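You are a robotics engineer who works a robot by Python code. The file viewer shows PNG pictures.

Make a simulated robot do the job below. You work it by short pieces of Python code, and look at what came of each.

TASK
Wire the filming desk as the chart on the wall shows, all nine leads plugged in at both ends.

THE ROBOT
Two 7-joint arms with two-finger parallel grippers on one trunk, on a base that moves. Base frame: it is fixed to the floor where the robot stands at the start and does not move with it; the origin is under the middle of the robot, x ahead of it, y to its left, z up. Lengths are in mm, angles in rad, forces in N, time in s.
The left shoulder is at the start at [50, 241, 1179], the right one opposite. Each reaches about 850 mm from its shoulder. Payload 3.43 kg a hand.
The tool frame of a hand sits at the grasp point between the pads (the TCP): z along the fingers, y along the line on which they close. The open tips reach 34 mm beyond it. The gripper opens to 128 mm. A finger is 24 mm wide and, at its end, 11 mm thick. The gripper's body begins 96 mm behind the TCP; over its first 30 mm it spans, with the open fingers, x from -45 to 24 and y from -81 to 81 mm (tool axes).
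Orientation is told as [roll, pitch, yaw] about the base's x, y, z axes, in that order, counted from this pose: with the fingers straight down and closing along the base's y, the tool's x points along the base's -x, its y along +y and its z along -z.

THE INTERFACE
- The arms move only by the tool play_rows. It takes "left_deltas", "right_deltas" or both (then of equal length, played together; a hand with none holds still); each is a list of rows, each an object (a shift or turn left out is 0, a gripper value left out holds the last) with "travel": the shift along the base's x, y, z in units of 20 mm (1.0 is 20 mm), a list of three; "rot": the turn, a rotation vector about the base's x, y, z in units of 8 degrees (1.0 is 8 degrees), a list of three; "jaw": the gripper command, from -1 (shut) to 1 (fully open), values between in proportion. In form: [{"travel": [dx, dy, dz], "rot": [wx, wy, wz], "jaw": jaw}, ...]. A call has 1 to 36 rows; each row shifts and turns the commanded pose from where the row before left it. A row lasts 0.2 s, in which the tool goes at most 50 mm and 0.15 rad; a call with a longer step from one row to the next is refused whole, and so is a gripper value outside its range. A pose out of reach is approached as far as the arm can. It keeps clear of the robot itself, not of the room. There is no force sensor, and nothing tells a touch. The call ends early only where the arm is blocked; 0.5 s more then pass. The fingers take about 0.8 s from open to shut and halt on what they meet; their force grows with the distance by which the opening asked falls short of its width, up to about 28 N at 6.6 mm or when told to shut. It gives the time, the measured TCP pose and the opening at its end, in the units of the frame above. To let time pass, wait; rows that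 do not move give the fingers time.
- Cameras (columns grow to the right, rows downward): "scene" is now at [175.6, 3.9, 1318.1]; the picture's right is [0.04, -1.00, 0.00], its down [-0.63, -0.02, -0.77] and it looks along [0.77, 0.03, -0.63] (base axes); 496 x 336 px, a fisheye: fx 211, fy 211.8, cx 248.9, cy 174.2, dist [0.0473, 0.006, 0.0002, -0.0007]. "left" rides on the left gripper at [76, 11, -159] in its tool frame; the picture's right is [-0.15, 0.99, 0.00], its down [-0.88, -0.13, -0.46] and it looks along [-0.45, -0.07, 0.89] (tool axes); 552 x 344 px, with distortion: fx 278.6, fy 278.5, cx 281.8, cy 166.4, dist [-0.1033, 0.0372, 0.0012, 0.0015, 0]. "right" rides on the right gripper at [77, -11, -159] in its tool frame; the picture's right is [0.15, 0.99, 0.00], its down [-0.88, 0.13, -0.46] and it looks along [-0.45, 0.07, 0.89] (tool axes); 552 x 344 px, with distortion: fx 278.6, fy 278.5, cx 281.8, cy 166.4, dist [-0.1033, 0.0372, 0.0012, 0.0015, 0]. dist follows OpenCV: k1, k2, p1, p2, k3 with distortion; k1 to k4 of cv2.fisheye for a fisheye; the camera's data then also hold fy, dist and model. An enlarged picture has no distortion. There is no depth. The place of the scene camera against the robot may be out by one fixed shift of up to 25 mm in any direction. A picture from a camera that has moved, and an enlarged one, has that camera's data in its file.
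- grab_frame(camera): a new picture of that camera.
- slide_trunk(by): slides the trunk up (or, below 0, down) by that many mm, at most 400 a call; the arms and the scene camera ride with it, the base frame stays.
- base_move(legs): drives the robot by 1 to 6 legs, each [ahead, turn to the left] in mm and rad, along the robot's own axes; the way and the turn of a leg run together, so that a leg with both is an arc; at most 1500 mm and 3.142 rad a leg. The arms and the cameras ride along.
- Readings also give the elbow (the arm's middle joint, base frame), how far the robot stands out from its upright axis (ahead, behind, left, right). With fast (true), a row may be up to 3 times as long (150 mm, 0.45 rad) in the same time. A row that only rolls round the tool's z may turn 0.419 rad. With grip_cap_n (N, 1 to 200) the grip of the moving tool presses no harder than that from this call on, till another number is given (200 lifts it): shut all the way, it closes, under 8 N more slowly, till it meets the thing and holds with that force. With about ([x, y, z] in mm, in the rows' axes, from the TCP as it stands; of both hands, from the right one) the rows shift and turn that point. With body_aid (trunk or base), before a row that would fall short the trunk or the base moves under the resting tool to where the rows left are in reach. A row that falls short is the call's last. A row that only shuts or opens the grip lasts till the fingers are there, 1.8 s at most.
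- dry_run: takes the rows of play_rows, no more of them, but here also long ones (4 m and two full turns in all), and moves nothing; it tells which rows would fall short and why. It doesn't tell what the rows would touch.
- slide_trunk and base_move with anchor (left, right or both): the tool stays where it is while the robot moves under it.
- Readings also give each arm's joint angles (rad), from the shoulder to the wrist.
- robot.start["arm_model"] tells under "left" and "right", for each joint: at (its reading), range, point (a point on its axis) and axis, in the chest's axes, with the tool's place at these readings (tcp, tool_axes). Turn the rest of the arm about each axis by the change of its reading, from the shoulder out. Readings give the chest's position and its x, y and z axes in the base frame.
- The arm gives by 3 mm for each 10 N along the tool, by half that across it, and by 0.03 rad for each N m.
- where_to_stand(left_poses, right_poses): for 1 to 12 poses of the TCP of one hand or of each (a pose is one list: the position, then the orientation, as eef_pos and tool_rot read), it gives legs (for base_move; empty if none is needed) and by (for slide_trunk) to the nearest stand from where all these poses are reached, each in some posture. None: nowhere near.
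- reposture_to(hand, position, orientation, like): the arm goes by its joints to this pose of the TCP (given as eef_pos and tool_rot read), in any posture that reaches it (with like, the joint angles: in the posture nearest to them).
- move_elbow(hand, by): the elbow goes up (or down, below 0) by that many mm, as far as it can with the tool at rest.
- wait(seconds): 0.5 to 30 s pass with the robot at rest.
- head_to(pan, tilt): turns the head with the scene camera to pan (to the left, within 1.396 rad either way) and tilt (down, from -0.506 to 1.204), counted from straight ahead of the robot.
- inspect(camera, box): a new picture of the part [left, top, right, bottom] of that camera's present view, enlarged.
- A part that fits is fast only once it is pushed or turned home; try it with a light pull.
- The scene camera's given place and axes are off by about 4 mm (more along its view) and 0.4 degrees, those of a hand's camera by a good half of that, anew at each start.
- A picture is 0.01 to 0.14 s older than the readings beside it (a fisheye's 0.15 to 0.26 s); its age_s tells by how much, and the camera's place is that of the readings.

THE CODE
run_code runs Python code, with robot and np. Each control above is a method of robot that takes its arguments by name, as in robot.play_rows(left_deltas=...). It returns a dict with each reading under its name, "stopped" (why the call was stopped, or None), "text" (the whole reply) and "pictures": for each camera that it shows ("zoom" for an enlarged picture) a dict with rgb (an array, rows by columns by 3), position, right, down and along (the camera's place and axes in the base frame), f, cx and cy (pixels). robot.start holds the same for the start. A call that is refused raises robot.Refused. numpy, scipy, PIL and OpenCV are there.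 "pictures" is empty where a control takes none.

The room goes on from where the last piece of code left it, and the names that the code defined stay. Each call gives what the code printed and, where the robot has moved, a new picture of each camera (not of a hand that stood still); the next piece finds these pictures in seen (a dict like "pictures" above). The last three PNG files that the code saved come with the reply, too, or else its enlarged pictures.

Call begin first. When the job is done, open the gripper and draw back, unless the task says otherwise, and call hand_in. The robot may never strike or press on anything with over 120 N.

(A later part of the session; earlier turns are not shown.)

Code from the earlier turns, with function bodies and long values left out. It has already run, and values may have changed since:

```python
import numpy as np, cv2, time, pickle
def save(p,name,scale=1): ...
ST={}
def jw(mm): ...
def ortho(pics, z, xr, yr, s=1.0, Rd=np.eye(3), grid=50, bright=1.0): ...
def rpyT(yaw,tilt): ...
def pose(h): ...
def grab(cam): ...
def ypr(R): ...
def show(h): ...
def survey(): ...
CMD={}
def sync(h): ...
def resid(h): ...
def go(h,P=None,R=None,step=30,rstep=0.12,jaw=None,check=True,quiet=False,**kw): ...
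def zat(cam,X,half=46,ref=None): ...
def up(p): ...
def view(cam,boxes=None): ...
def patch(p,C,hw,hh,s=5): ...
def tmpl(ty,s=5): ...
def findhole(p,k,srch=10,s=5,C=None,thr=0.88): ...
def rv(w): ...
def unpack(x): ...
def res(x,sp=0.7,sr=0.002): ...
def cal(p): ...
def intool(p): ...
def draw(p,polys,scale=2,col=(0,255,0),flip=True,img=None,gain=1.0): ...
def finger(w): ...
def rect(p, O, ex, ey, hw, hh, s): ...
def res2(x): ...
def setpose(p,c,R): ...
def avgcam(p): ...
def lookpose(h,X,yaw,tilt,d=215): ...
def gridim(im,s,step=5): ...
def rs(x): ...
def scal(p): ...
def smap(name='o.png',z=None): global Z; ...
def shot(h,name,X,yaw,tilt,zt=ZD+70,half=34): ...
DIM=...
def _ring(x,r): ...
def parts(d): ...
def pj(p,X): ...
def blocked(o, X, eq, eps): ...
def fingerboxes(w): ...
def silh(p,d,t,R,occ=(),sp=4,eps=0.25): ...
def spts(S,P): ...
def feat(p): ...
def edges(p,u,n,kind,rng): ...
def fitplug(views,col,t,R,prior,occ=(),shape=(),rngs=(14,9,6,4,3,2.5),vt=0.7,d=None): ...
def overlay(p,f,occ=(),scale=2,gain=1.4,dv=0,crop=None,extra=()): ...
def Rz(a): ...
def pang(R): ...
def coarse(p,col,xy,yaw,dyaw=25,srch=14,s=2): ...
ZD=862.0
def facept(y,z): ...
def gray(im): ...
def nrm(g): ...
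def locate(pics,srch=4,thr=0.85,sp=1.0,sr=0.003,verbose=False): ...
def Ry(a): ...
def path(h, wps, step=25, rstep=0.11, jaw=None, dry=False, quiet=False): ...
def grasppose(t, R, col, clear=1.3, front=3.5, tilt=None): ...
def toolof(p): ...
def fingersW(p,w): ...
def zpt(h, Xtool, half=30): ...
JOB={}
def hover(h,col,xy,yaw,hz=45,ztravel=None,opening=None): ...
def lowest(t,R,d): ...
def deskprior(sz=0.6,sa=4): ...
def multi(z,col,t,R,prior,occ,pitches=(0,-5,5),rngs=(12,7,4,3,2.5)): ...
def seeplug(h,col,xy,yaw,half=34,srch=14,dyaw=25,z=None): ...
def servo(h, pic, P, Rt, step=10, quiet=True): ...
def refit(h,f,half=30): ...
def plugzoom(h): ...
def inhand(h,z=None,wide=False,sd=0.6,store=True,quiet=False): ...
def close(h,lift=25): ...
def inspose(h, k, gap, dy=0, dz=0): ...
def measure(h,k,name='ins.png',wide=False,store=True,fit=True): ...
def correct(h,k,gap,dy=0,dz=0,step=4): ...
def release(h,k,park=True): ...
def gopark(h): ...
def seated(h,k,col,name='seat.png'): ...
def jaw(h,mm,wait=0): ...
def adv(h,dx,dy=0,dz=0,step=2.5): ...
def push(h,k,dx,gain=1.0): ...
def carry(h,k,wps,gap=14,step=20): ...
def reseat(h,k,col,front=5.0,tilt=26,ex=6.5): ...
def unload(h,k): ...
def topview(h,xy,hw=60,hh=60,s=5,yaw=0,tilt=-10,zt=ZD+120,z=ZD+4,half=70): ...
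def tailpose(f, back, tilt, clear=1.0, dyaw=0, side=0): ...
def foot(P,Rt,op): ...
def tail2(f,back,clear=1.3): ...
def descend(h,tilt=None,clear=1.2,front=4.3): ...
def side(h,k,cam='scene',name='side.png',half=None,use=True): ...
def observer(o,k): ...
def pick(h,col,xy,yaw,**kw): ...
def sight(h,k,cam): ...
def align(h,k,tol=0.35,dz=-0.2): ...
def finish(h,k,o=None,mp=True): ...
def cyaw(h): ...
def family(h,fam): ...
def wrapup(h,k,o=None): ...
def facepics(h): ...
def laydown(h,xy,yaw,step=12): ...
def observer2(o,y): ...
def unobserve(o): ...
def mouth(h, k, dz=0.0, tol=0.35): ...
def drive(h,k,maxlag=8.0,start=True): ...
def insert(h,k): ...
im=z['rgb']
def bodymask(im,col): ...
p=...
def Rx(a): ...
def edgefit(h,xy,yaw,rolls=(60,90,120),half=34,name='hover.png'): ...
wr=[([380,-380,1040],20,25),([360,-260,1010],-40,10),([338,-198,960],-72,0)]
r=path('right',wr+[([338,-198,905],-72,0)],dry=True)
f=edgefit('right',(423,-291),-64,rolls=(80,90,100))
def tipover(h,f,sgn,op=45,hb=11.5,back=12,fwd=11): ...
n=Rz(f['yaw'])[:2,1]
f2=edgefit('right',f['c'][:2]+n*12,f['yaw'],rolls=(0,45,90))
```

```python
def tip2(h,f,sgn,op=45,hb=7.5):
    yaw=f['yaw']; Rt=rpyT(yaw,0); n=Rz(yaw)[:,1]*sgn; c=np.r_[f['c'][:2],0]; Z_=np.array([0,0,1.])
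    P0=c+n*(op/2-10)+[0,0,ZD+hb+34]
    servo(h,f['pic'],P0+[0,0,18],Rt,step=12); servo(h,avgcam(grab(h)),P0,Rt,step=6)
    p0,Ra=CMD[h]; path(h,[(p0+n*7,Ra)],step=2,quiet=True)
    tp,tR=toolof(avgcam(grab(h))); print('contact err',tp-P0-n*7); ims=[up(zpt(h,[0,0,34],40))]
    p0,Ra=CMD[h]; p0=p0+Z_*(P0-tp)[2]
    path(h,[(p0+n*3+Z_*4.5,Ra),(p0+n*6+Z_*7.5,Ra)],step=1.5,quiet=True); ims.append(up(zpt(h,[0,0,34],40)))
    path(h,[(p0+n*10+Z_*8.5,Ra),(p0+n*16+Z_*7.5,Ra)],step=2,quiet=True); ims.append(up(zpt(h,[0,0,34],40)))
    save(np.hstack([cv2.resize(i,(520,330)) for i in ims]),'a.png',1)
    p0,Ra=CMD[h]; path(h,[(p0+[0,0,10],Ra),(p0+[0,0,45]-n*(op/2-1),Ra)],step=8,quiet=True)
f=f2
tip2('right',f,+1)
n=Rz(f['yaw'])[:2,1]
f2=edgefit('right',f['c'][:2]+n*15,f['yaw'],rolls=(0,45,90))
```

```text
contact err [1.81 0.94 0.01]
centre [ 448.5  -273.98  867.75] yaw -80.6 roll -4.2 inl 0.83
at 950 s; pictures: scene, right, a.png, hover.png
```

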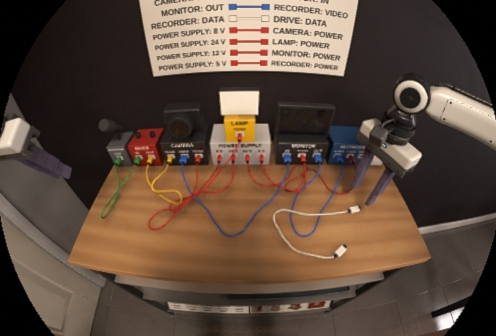

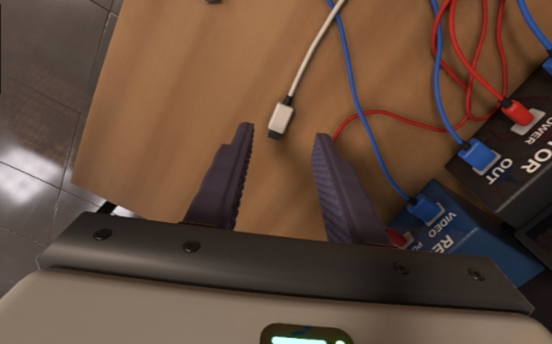

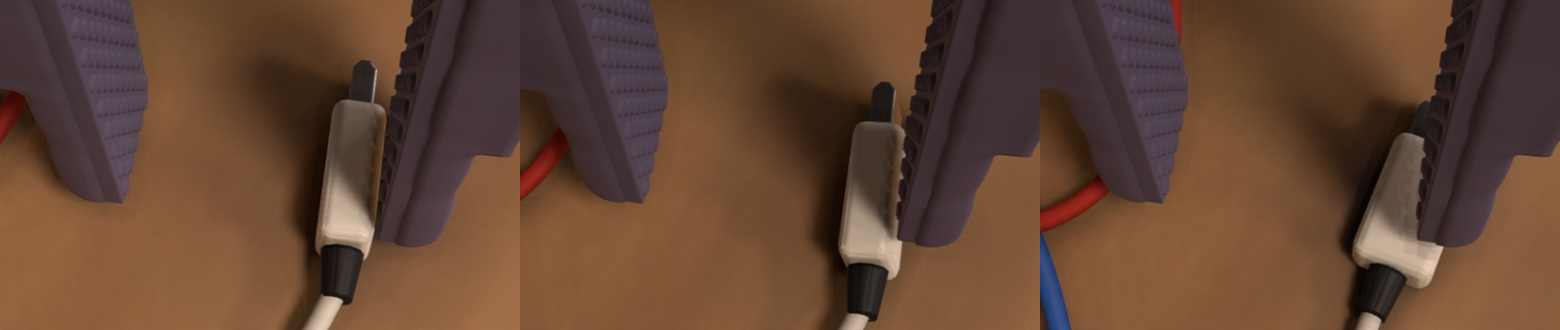

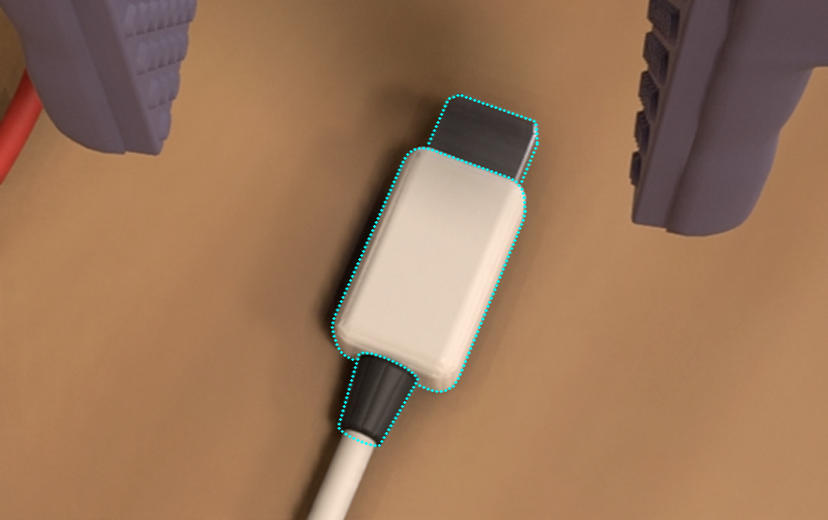

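```python
hover('right','white',(448.5,-274),-80.6)
print(JOB['right']['f']['inl'])
if JOB['right']['f']['inl']>0.7: descend('right')
smap()
```

```text
right cmd [ 446.24 -260.32  944.32] [-80.6  22.    0. ] res [-1.75 -1.02 -2.32 -0.3   0.06  0.01] w 28.0 q [ 1.82  0.7  -1.93  1.89  1.48 -1.65  2.56]
plug white score 0.49 [ 450.58 -284.75  867.62] [-80.56  -0.56  -1.28] inl 0.84 med 0.28
0.841614529363281
plug white score 0.28 [ 450.19 -285.23  867.9 ] [-80.67  -0.52  -0.96] inl 0.86 med 0.27
plug white score 0.29 [ 451.03 -286.74  871.1 ] [-80.4    9.23   0.43] inl 0.4 med 0.27
plug white score 0.23 [ 451.15 -288.68  869.28] [-81.37   4.78  -1.09] inl 0.35 med 0.26
plug white score 0.18 [ 451.21 -286.73  871.45] [-80.7   10.1    0.51] inl 0.42 med 0.41
grasp error along,side,up [ 2.44  0.71 -0.03] corner over plug bottom 0.6 res [ 0.81 -1.63 -2.43  0.1  -0.11 -0.01]
in tool [-13.78  -0.53  34.77] [ 0.72 10.62  0.26]
at 955 s; pictures: scene, right, hover.png, low.png, o.png
```

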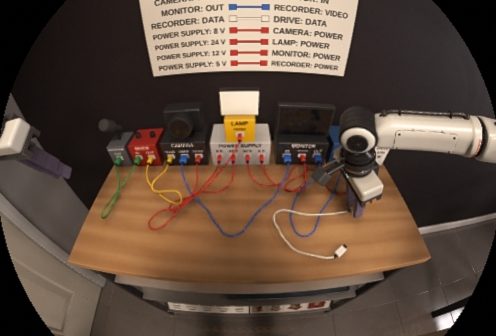

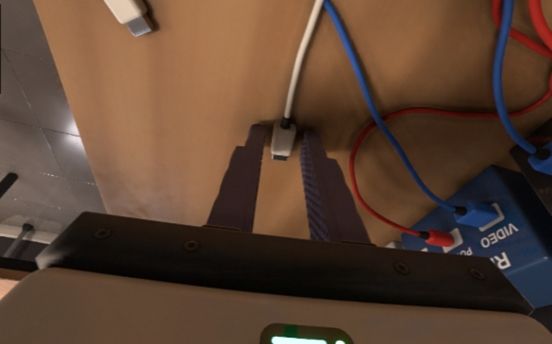

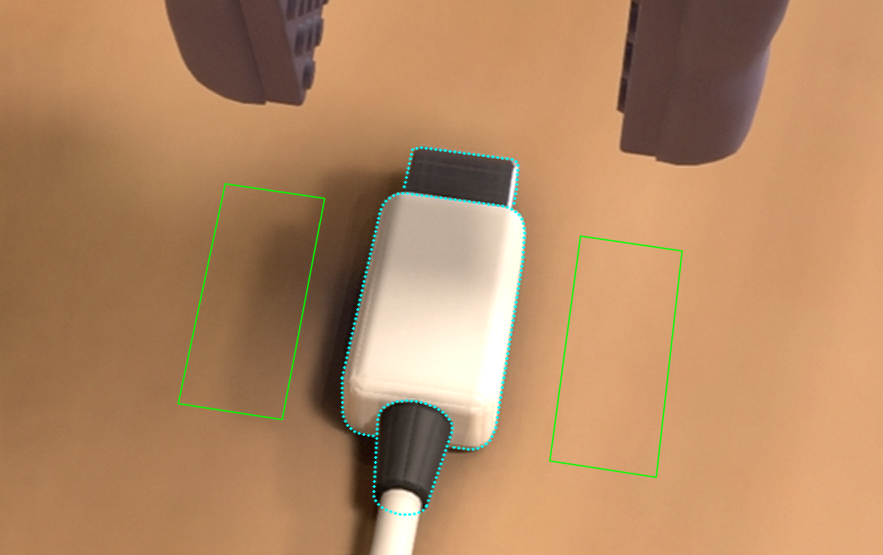

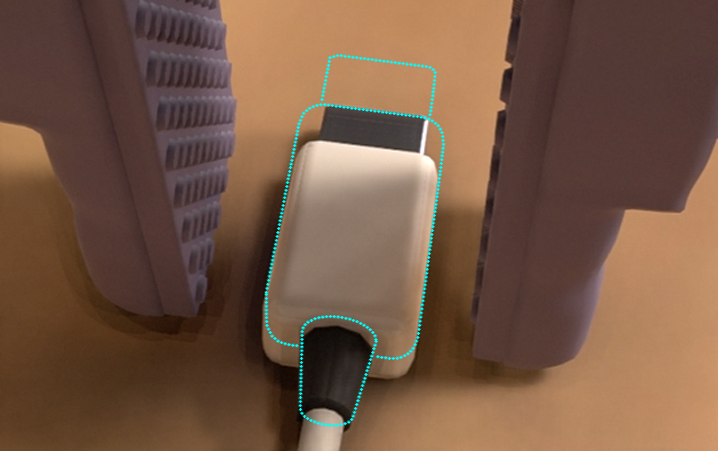

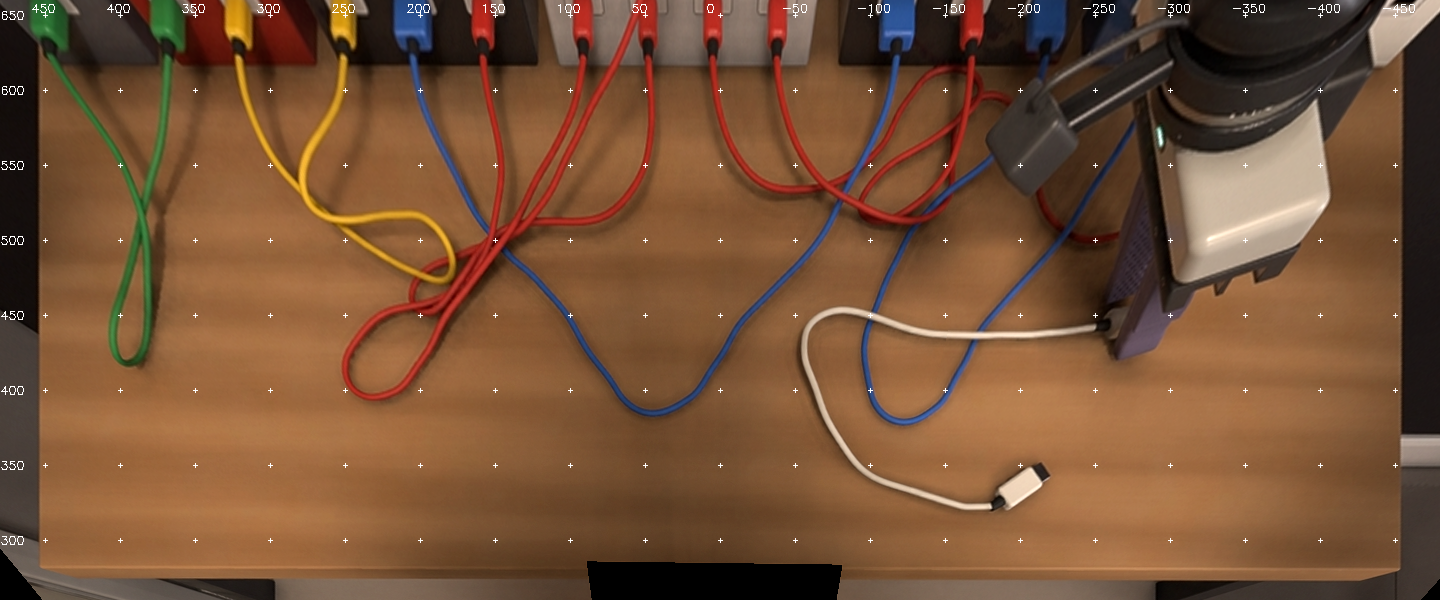

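```python
_seeplug=seeplug
def seeplug(h,col,xy,yaw,half=34,srch=14,dyaw=25,z=None):
    f=_seeplug(h,col,xy,yaw,half=half,srch=srch,dyaw=dyaw,z=z)
    if f['inl']>0.78: return f
    z=f['pic']; occ=f['occ']; best=f; d=DIM[col]
    starts=[(np.r_[xy,ZD+d['h']/2]+Rz(yaw)[:,0]*13.5,yaw),(np.r_[f['t'][:2],ZD+d['h']/2],pang(f['R'])[0])]
    for t0,yw in starts:
        for da in(0,-2.5,2.5,-5,5):
            g=fitplug([z],col,t0+Rz(yw)[:,0]*da,Rz(yw),deskprior(),occ,rngs=(10,7,4,3,2.5))
            if g['inl']>best['inl']: best=g
        if best['inl']>0.78: break
    best['pic']=z; best['occ']=occ; print('  refit',best['t'],pang(best['R']),round(best['inl'],2)); return best
print(resid('right'))
p0,Ra=CMD['right']; path('right',[(p0+[0,0,12],Ra)],step=6,quiet=True)
f=seeplug('right','white',(448.1,-271.7),-80.6); JOB['right']['f']=f
if f['inl']>0.7: descend('right')
```

```text
[ 0.81 -1.63 -2.43  0.1  -0.11 -0.01]
plug white score 0.17 [ 450.91 -285.26  867.94] [-80.71  -0.48  -1.23] inl 0.86 med 0.27
plug white score 0.27 [ 451.56 -285.24  868.02] [-80.68  -0.38  -1.17] inl 0.84 med 0.29
plug white score 0.3 [ 450.37 -285.26  867.9 ] [-80.71  -0.49  -0.52] inl 0.81 med 0.37
plug white score 0.28 [ 450.51 -285.53  867.35] [-80.44  -0.72  -0.27] inl 0.78 med 0.34
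grasp error along,side,up [ 0.45 -0.2  -1.2 ] corner over plug bottom -0.67 res [ 0.64 -2.88 -2.33 -0.13 -0.22  0.27]
in tool [-14.47  -0.01  38.35] [-0.18 -0.28 -0.52]
at 958 s; pictures: scene, right, low.png
```

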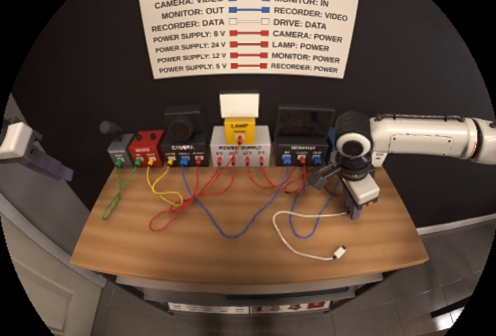

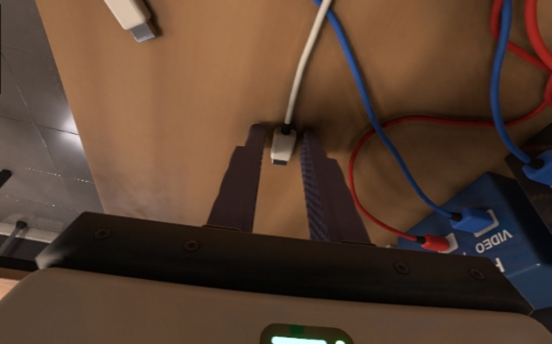

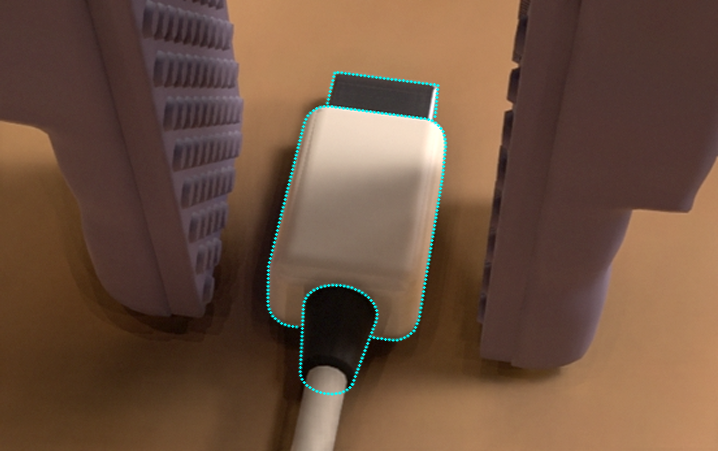

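```python
p0,Ra=CMD['right']; path('right',[(p0+[0,0,0.9],Ra)],step=3,quiet=True)
close('right')
path('right',[([490,-285,955],-60,22),([520,-335,965],-25,22)],step=12,rstep=0.08)
smap()
```

```text
in hand [-14.4   -0.55  39.86] [-0.32 -1.55 -0.15] slip [ 0.51 -0.45 -1.03] inl 0.65 med 0.26 w 14.9
right cmd [ 520. -335.  965.] [-25.  22.  -0.] res [ 1.42 -2.05 -2.2  -0.07 -0.28 -0.12] w 14.9 q [ 1.87  1.02 -1.95  1.86  1.3  -1.29  1.32]
at 964 s; pictures: scene, right, held.png, o.png
```

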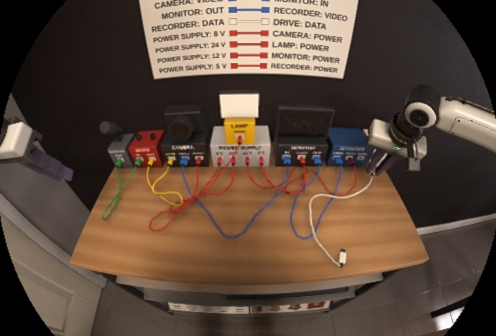

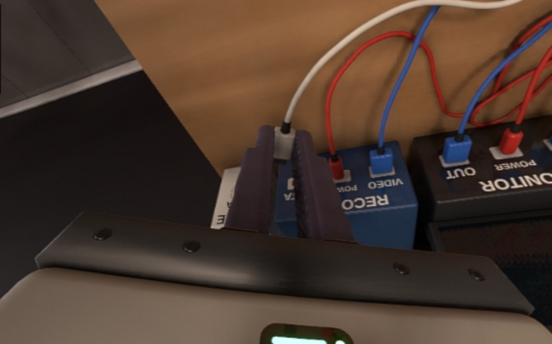

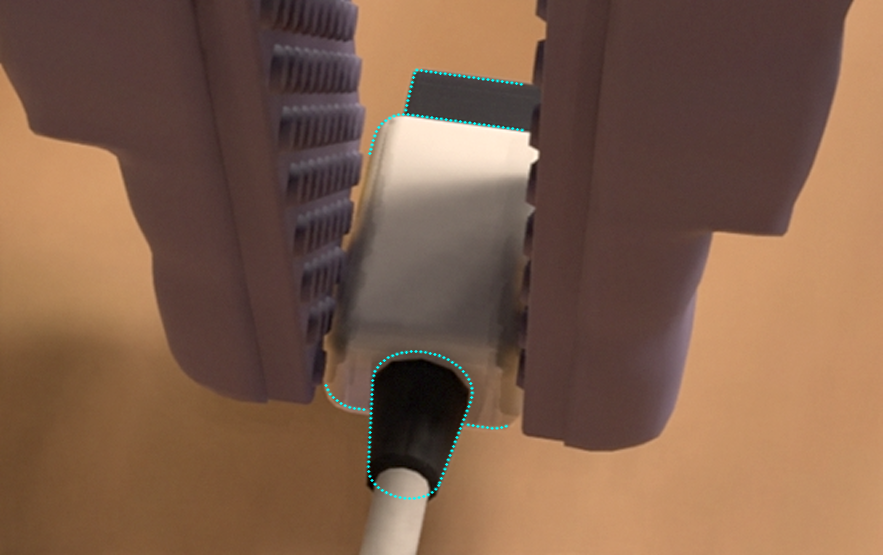

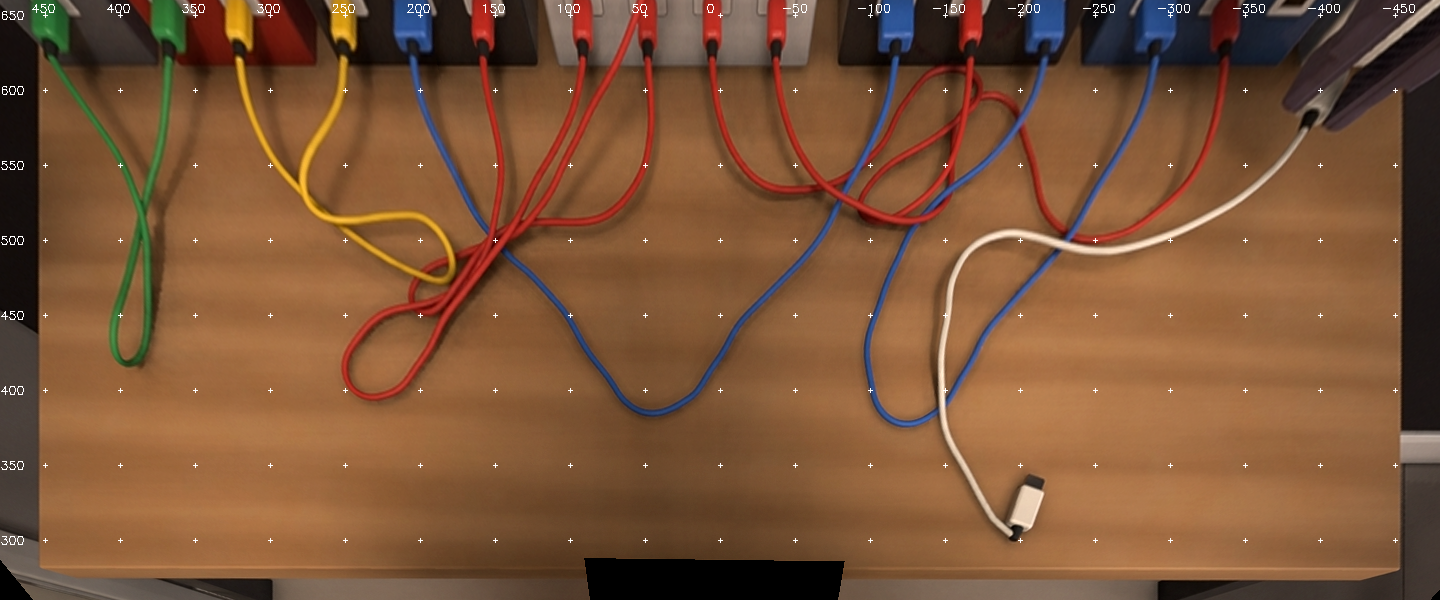

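```python
path('right',[([555,-345,965],-12,22)],step=8,rstep=0.05)
carry('right','rec_dat',[],step=8)
smap()
```

```text
right cmd [ 555. -345.  965.] [-12.  22.  -0.] res [ 1.03 -1.9  -0.9   0.03 -0.36  0.19] w 14.9 q [ 1.83  1.01 -1.92  1.72  1.37 -1.18  0.96]
right cmd [ 570.8  -354.14  931.38] [ 0.36 23.55  0.15] res [ 1.87 -2.38 -3.58 -0.09  0.11 -0.21] w 14.9 q [ 1.74  1.03 -1.92  1.63  1.4  -1.02  0.66]
rec_dat: tip [-13.69  -2.21  -3.23] ang [-0.18  1.78  0.12] body [-22.69  -2.19  -3.51] | hand [-14.46  -0.47  40.01] p0.4 inl 0.77 med 0.32 | loc 15 0.02 | lag [ 0.27 -2.34 -3.33]
at 967 s; pictures: scene, right, ins.png, o.png
```

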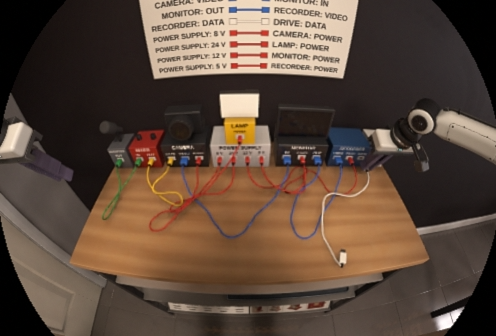

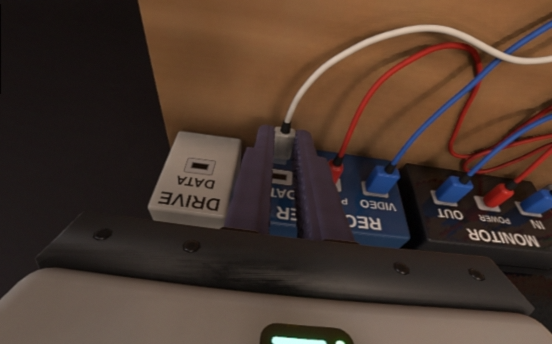

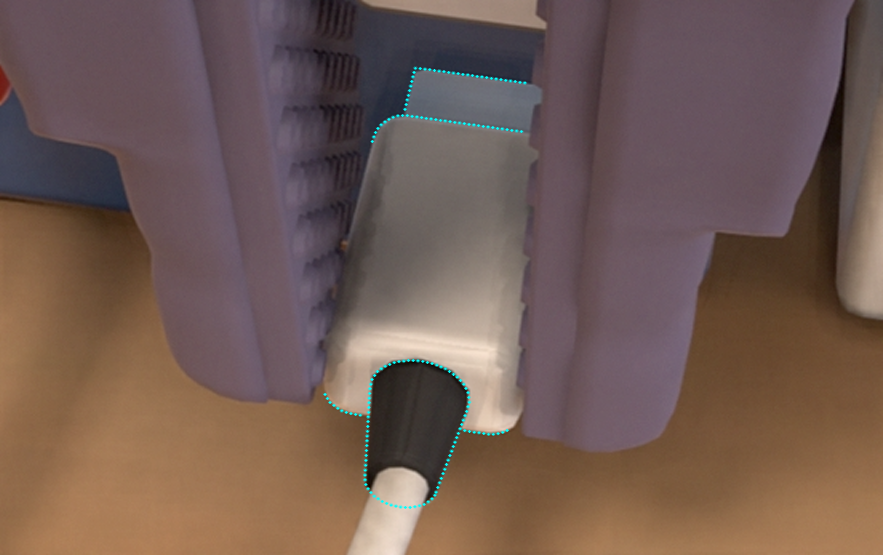

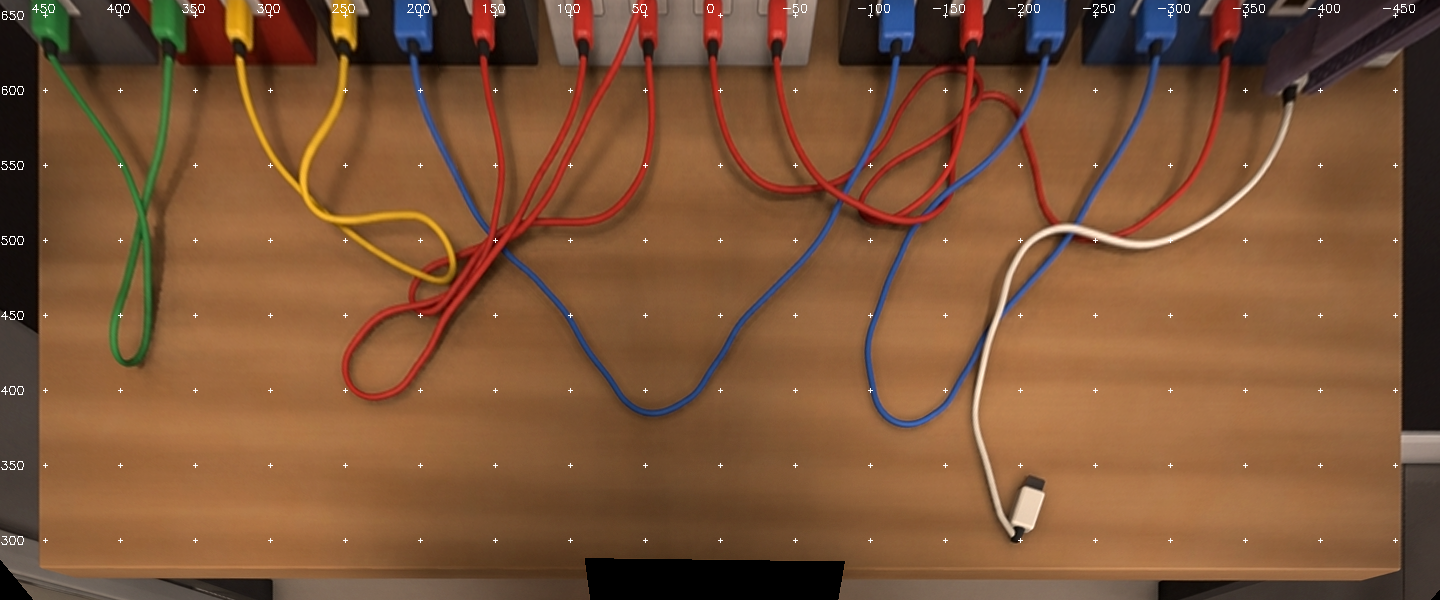

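```python
r=path('left',[([420,-25,1050],-30,40),([440,-125,1000],-55,50)],dry=True); print(r)
if 'every row' in r:
    observer2('left',-125)
    sight('right','rec_dat','left')
```

```text
every row is in reach
rec_dat: tip [-4.51  1.55  0.74] ang [0.32 0.04 0.07] body [-13.51   1.5    0.73] | hand [-14.38  -0.49  39.72] p0.4 inl 0.67 med 0.34 | loc 18 0.02 | lag [ 0.94 -1.06 -2.84]
side view: loc 22 0.06 moves it by [ 2.02  0.22 -1.97] ang [ 0.54 -0.38 -0.05] inl 0.84 med 0.41 n 44
rec_dat: tip [-2.67  1.85 -0.92] ang [0.5  0.8  0.31] body [-11.67   1.77  -1.04] | hand [-15.44  -0.26  42.06] p1.1 inl 0.82 med 0.30 | loc 18 0.02 | lag [ 0.94 -1.06 -2.84]
at 972 s; pictures: scene, right, left, side.png, ins.png
```

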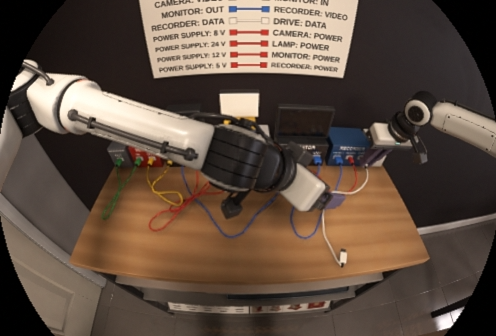

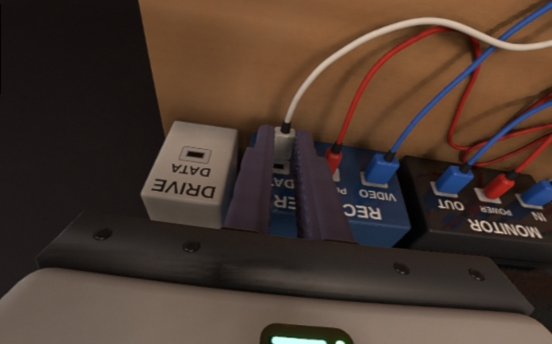

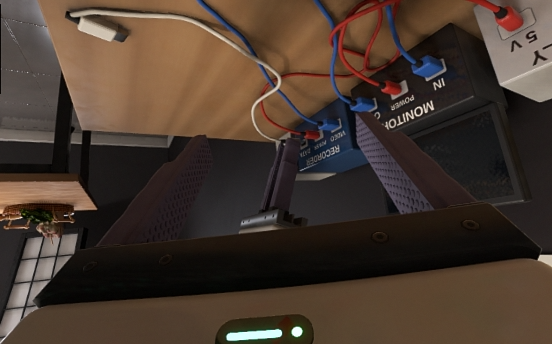

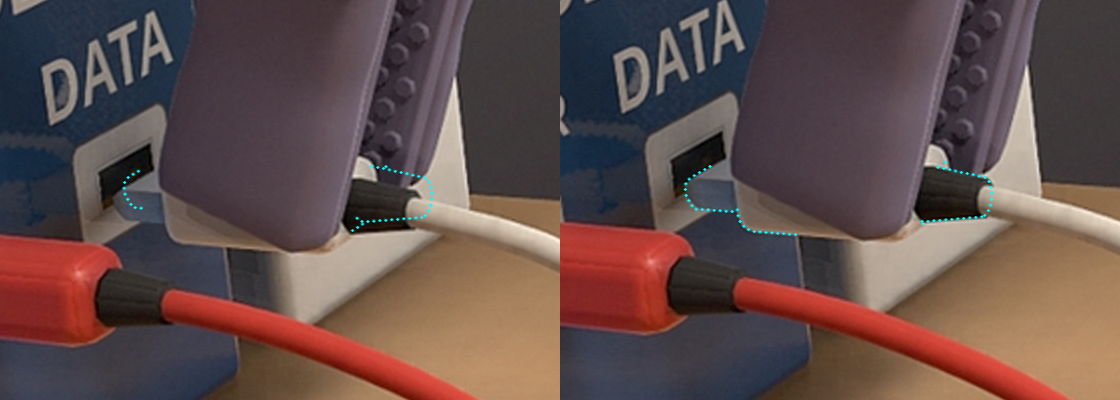

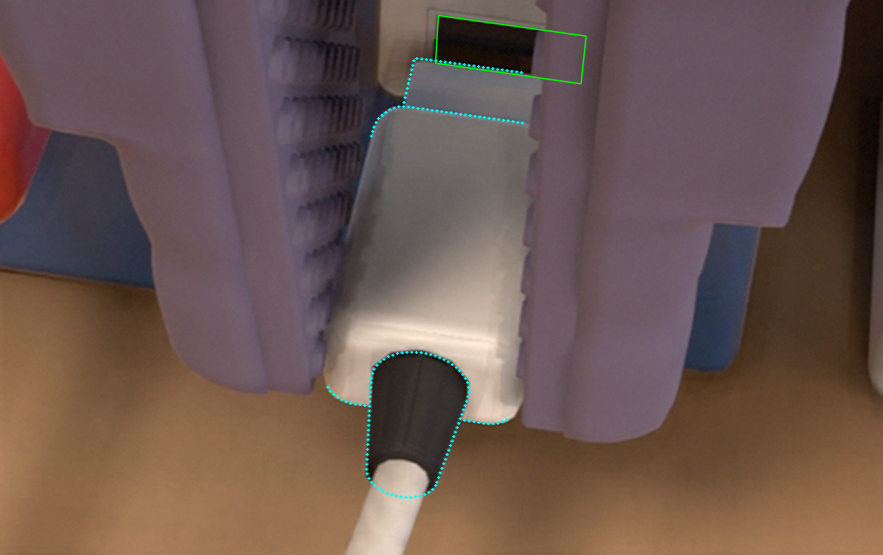

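```python
align('right','rec_dat',dz=0)
side('right','rec_dat',cam='left')
```

```text
rec_dat: tip [-2.72 -0.27  0.55] ang [ 0.04  0.39 -0.2 ] body [-11.71  -0.27   0.49] | hand [-15.43  -0.23  42.06] p1.2 inl 0.77 med 0.24 | loc 19 0.03 | lag [ 0.21 -1.24 -2.54]
rec_dat: tip [-1.69 -0.67  0.98] ang [ 0.05  0.38 -0.23] body [-10.69  -0.68   0.92] | hand [-15.45  -0.21  42.04] p1.2 inl 0.76 med 0.26 | loc 19 0.02 | lag [ 1.25 -1.86 -1.66]
rec_dat: tip [-2.08  0.51  0.19] ang [ 0.05  0.37 -0.21] body [-11.08   0.5    0.13] | hand [-15.44  -0.24  42.06] p1.1 inl 0.78 med 0.27 | loc 19 0.02 | lag [ 0.84 -1.23 -1.67]
rec_dat: tip [-2.33 -0.28 -0.19] ang [ 0.06  0.39 -0.25] body [-11.33  -0.29  -0.25] | hand [-15.44  -0.23  42.05] p1.2 inl 0.77 med 0.25 | loc 19 0.02 | lag [ 0.59 -1.61 -1.91]
side view: loc 23 0.05 moves it by [ 0.14  0.01 -0.16] ang [ 0.47 -0.4  -0.39] inl 0.9 med 0.52 n 43
at 974 s; pictures: scene, ins.png, side.png
```

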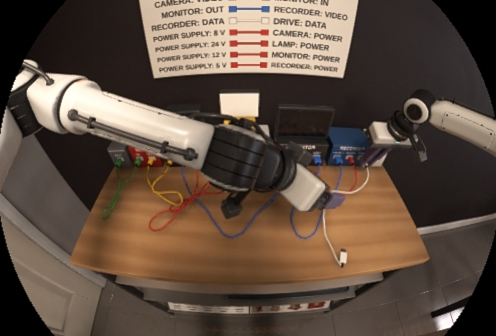

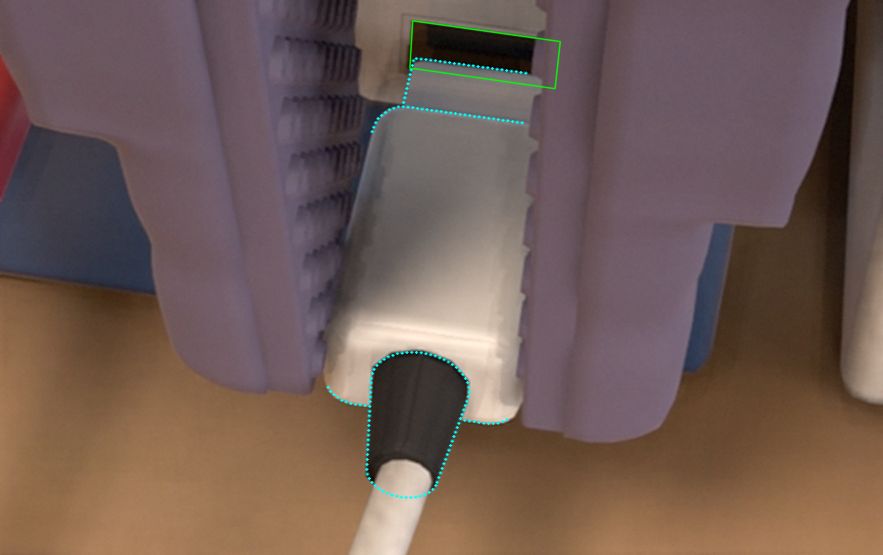

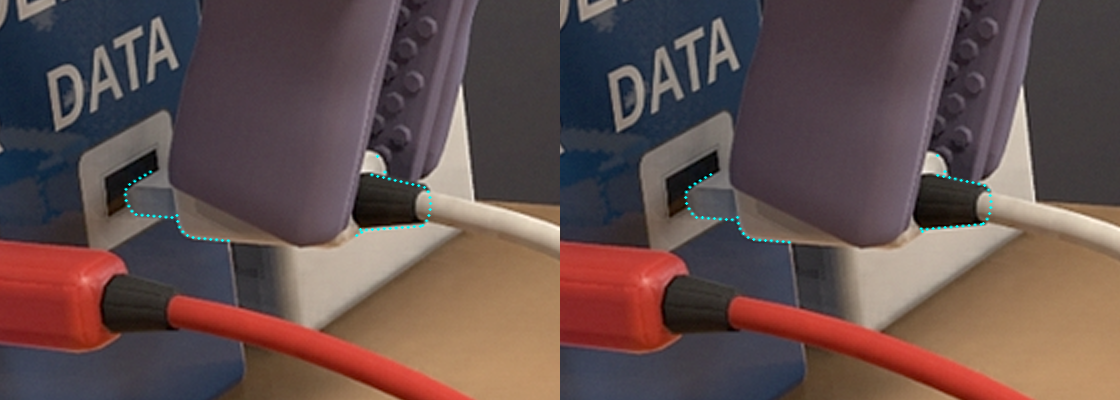

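```python
measure('right','rec_dat'); finish('right','rec_dat','left')
```

```text
rec_dat: tip [-2.31 -0.29 -0.21] ang [ 0.05  0.41 -0.24] body [-11.3   -0.3   -0.28] | hand [-15.45  -0.23  42.08] p1.2 inl 0.79 med 0.27 | loc 19 0.02 | lag [ 0.59 -1.61 -1.91]
rec_dat: tip [-2.39 -0.9  -0.45] ang [-0.01 -0.09 -0.16] body [-11.39  -0.9   -0.43] | hand [-15.45  -0.23  42.09] p1.2 inl 0.80 med 0.27 | loc 19 0.02 | lag [ 0.45 -2.39 -2.29]
rec_dat: tip [-2.37  0.08 -0.61] ang [-0.01 -0.15 -0.19] body [-11.37   0.08  -0.58] | hand [-15.46  -0.24  42.09] p1.1 inl 0.80 med 0.32 | loc 19 0.02 | lag [ 0.48 -2.14 -2.79]
rec_dat: tip [-1.58  0.49 -0.05] ang [ 0.06 -0.12 -0.15] body [-10.58   0.48  -0.03] | hand [-15.46  -0.23  42.08] p1.2 inl 0.77 med 0.28 | loc 19 0.02 | lag [ 1.28 -1.7  -2.73]
rec_dat: tip [-2.03  0.64  0.24] ang [ 0.05 -0.1  -0.2 ] body [-11.03   0.63   0.26] | hand [-15.45  -0.23  42.08] p1.2 inl 0.77 med 0.26 | loc 19 0.02 | lag [ 0.83 -1.14 -2.49]
rec_dat: tip [-2.29  0.46  0.29] ang [ 0.02 -0.11 -0.22] body [-11.29   0.45   0.3 ] | hand [-15.45  -0.23  42.08] p1.2 inl 0.75 med 0.26 | loc 19 0.02 | lag [ 0.58 -0.8  -2.24]
rec_dat: tip [-2.21 -0.25  0.35] ang [ 0.12 -0.06 -0.2 ] body [-11.21  -0.27   0.36] | hand [-15.45  -0.21  42.08] p1.2 inl 0.76 med 0.23 | loc 19 0.02 | lag [ 0.63 -1.19 -1.97]
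rec_dat: tip [-1.51 -0.65 -0.6 ] ang [ 0.09 -0.14 -0.24] body [-10.51  -0.66  -0.58] | hand [-15.46  -0.21  42.08] p1.2 inl 0.76 med 0.26 | loc 19 0.02 | lag [-0.12 -1.79 -2.59]
rec_dat: tip [-0.49  0.52 -0.19] ang [ 0.12 -0.3  -0.01] body [-9.49  0.5  -0.14] | hand [-15.43  -0.21  42.12] p1.0 inl 0.75 med 0.32 | loc 19 0.02 | lag [ 0.11 -1.16 -2.58]
rec_dat: tip [-0.07  0.09  0.38] ang [ 0.12  0.   -0.  ] body [-9.07  0.08  0.38] | hand [-15.45  -0.21  42.09] p1.1 inl 0.77 med 0.31 | loc 19 0.02 | lag [ 0.61 -1.19 -2.35]
rec_dat: tip [-1.52 -1.5  -0.31] ang [ 0.09 -0.14 -0.19] body [-10.52  -1.51  -0.29] | hand [-15.47  -0.2   42.07] p1.2 inl 0.75 med 0.29 | loc 19 0.02 | lag [-0.08 -2.64 -2.63]
rec_dat: tip [-0.4   0.18  0.26] ang [ 0.07  0.3  -0.07] body [-9.4   0.16  0.21] | hand [-15.54  -0.2   41.93] p1.6 inl 0.74 med 0.34 | loc 19 0.02 | lag [ 0.18 -2.17 -2.55]
rec_dat: tip [1.76 0.6  0.36] ang [0.11 0.35 0.03] body [-7.24  0.59  0.31] | hand [-15.55  -0.19  41.9 ] p1.7 inl 0.79 med 0.30 | loc 19 0.02 | lag [-1.34 -1.76 -2.46]
rec_dat: tip [3.17 0.41 0.37] ang [0.11 0.11 0.05] body [-5.83  0.4   0.35] | hand [-15.55  -0.18  41.9 ] p1.7 inl 0.78 med 0.35 | loc 19 0.02 | lag [-3.22 -1.94 -2.23]
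rec_dat: tip [5.01 0.4  0.45] ang [-0.23  0.07  0.45] body [-3.98  0.44  0.44] | hand [-15.59  -0.1   41.86] p1.8 inl 0.84 med 0.33 | loc 19 0.02 | lag [-4.69 -1.95 -1.99]
rec_dat: tip [9.   0.28 0.32] ang [-0.14  0.19  0.18] body [-0.    0.3   0.29] | hand [-15.54  -0.12  41.9 ] p1.7 inl 0.81 med 0.32 | loc 19 0.02 | lag [-4.13 -1.97 -2.02]
rec_dat: tip [9.06 0.33 0.31] ang [0.36 0.22 0.09] body [0.06 0.27 0.28] | hand [-15.55  -0.12  41.91] p1.7 inl 0.80 med 0.35 | loc 19 0.02 | lag [-5.79 -2.16 -1.96]
rec_dat: tip [9.1  0.33 0.34] ang [0.37 0.14 0.07] body [0.1  0.27 0.32] | hand [-15.55  -0.11  41.9 ] p1.7 inl 0.79 med 0.33 | loc 19 0.02 | lag [ 1.27 -2.14 -2.47]
light pull: holds
SEATED rec_dat white body front vs socket [-0.22  0.1   0.67] [ 0.09  0.4  -2.53] inl 0.8
at 993 s; pictures: scene, right, left, seat.png, a.png, o.png
```

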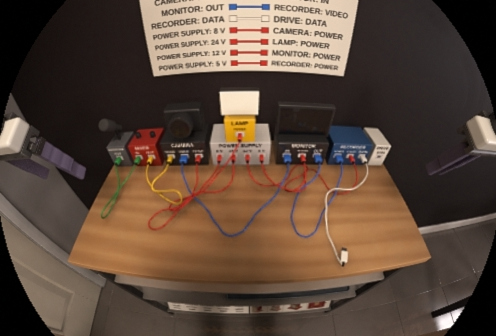

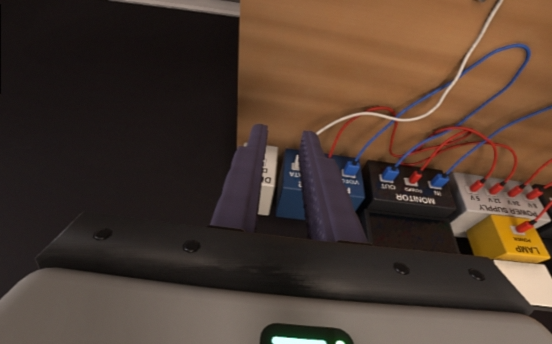

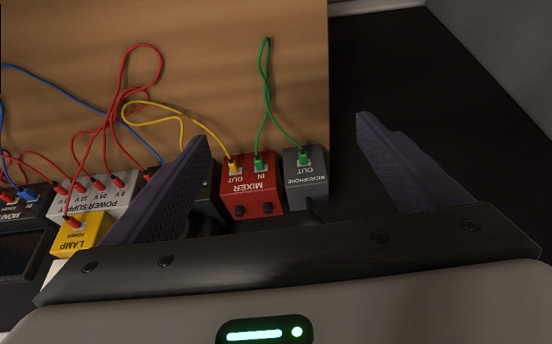

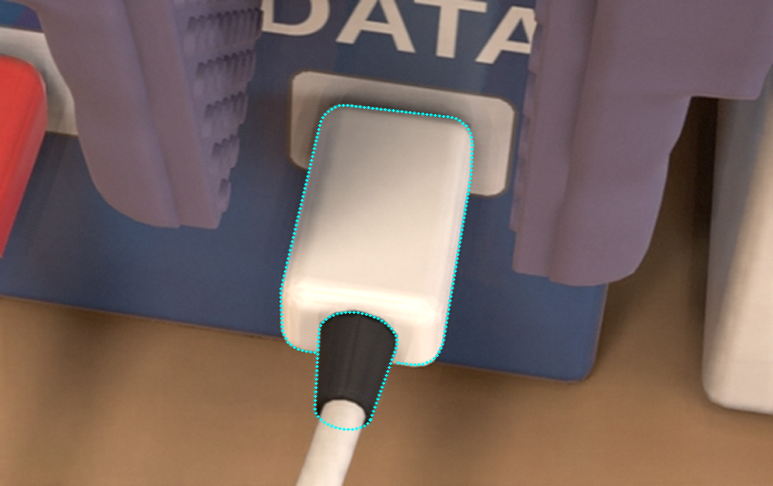

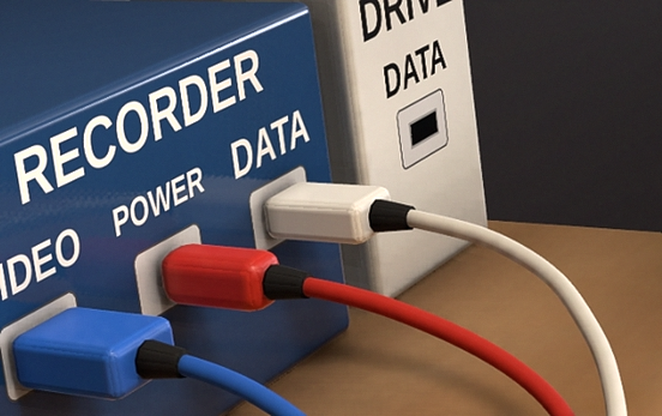

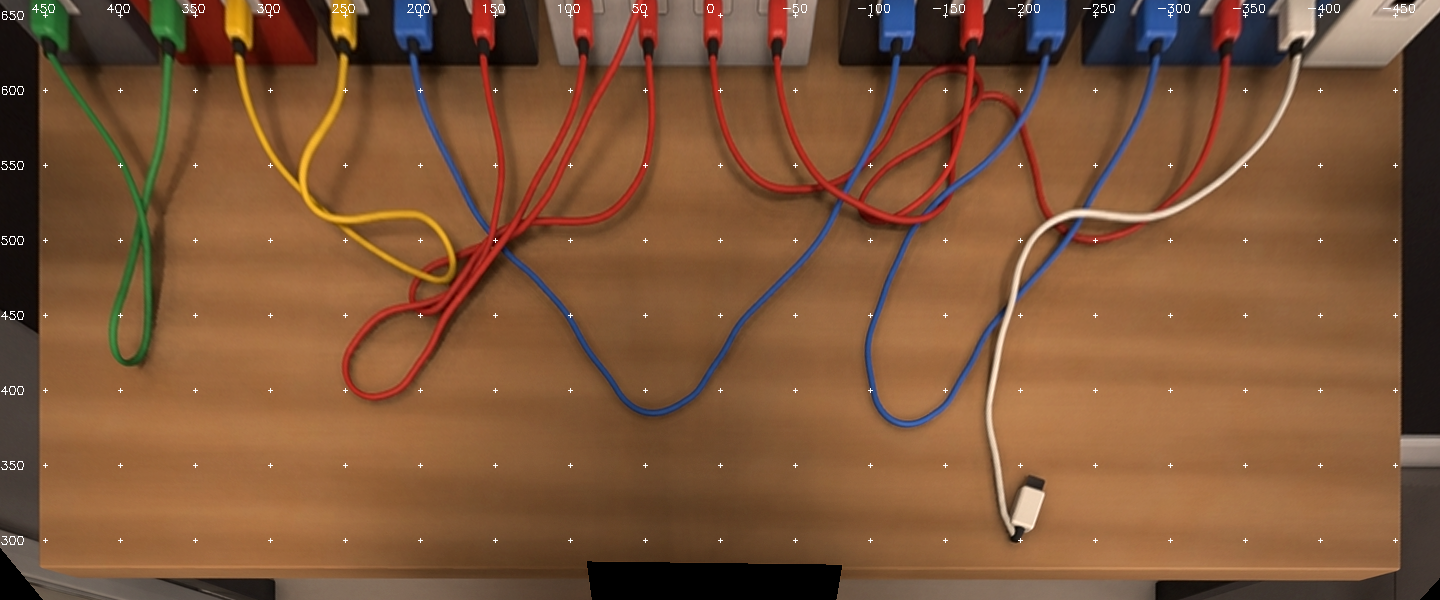

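```python
path('right',[([350,-260,1030],-10,15)],step=35,quiet=True)
hover('right','white',(325,-205),-15)
p=avgcam(zpt('right',(np.array([325,-200,866.])-pose('right')[0])@pose('right')[1],55))
im=ortho([p],865,(275,385),(-255,-145),7,grid=10,bright=1.2); save(im,'a.png',1)
```

```text
Traceback (most recent call last):
  File "code133", line 3, in <module>
    hover('right','white',(325,-205),-15)
    ~~~~~^^^^^^^^^^^^^^^^^^^^^^^^^^^^^^^^
RuntimeError: right hand would fall short: row 2, 3, 4, 6 (row 2: joint 4 at its end (1 is at the shoulder); short by 8.0 mm and 0.017 rad; the last pose is in reach with the trunk moved by -150.0 mm; with body_aid the robot looks for a place from which the rows are in reach) of 6
at 995 s; pictures: scene, right
```

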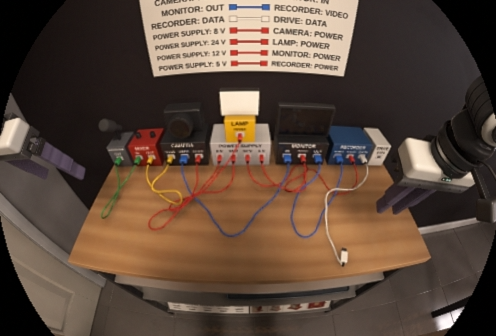

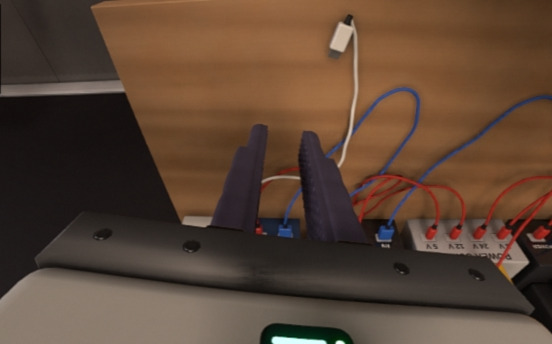

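```python
wr=[([335,-205,960],-15,0)]
r=path('right',wr+[([325,-205,897],-15,0)],dry=True); print(r)
path('right',wr,jaw=jw(60))
f=edgefit('right',(325,-205),-15,rolls=(0,),half=45)
p=f['pic']
im=ortho([p],865,(280,380),(-250,-150),7,grid=10,bright=1.2); save(im,'a.png',1)
```

```text
every row is in reach
right cmd [ 335. -205.  960.] [-15.  -0.   0.] res [ 0.48 -1.12 -3.   -0.04  0.31  0.28] w 59.8 q [ 1.94  0.95 -1.91  2.28  1.71 -1.41  1.53]
centre [ 321.33 -206.24  867.09] yaw -18.4 roll -1.7 inl 0.89
at 996 s; pictures: scene, right, hover.png, a.png
```

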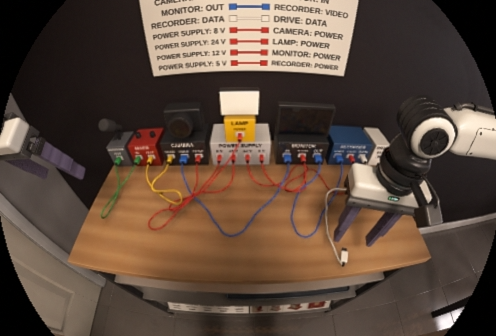

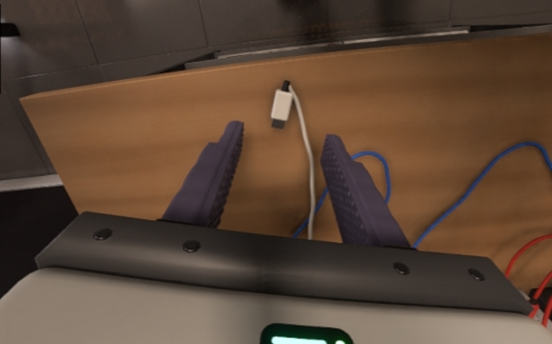

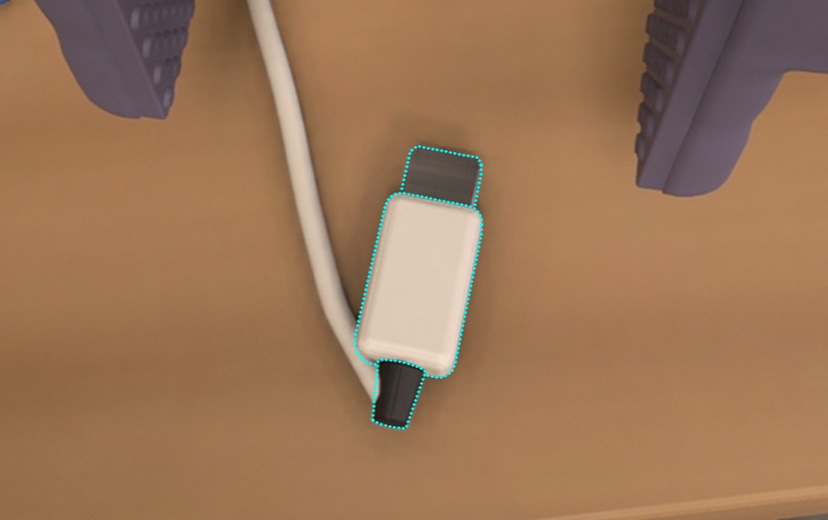

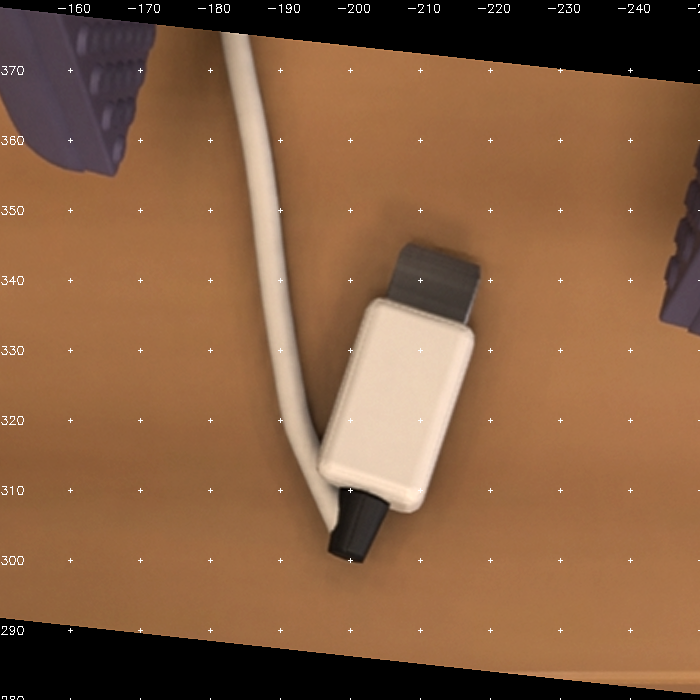

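```python
h='right'; Rt=rpyT(10,0); P=np.array([366,-185,ZD+34.8])
path(h,[(P+[0,0,50],Rt)],jaw=jw(16),quiet=True)
servo(h,avgcam(grab(h)),P+[0,0,14],Rt,step=10)
servo(h,avgcam(grab(h)),P,Rt,step=5)
print(toolof(avgcam(grab(h)))[0]-P)
save(np.clip(up(zpt(h,[0,0,34],55))*1.3,0,255).astype(np.uint8),'a.png',1.5)
```

```text
[ 0.21  2.1  -0.24]
at 1000 s; pictures: scene, right, a.png
```

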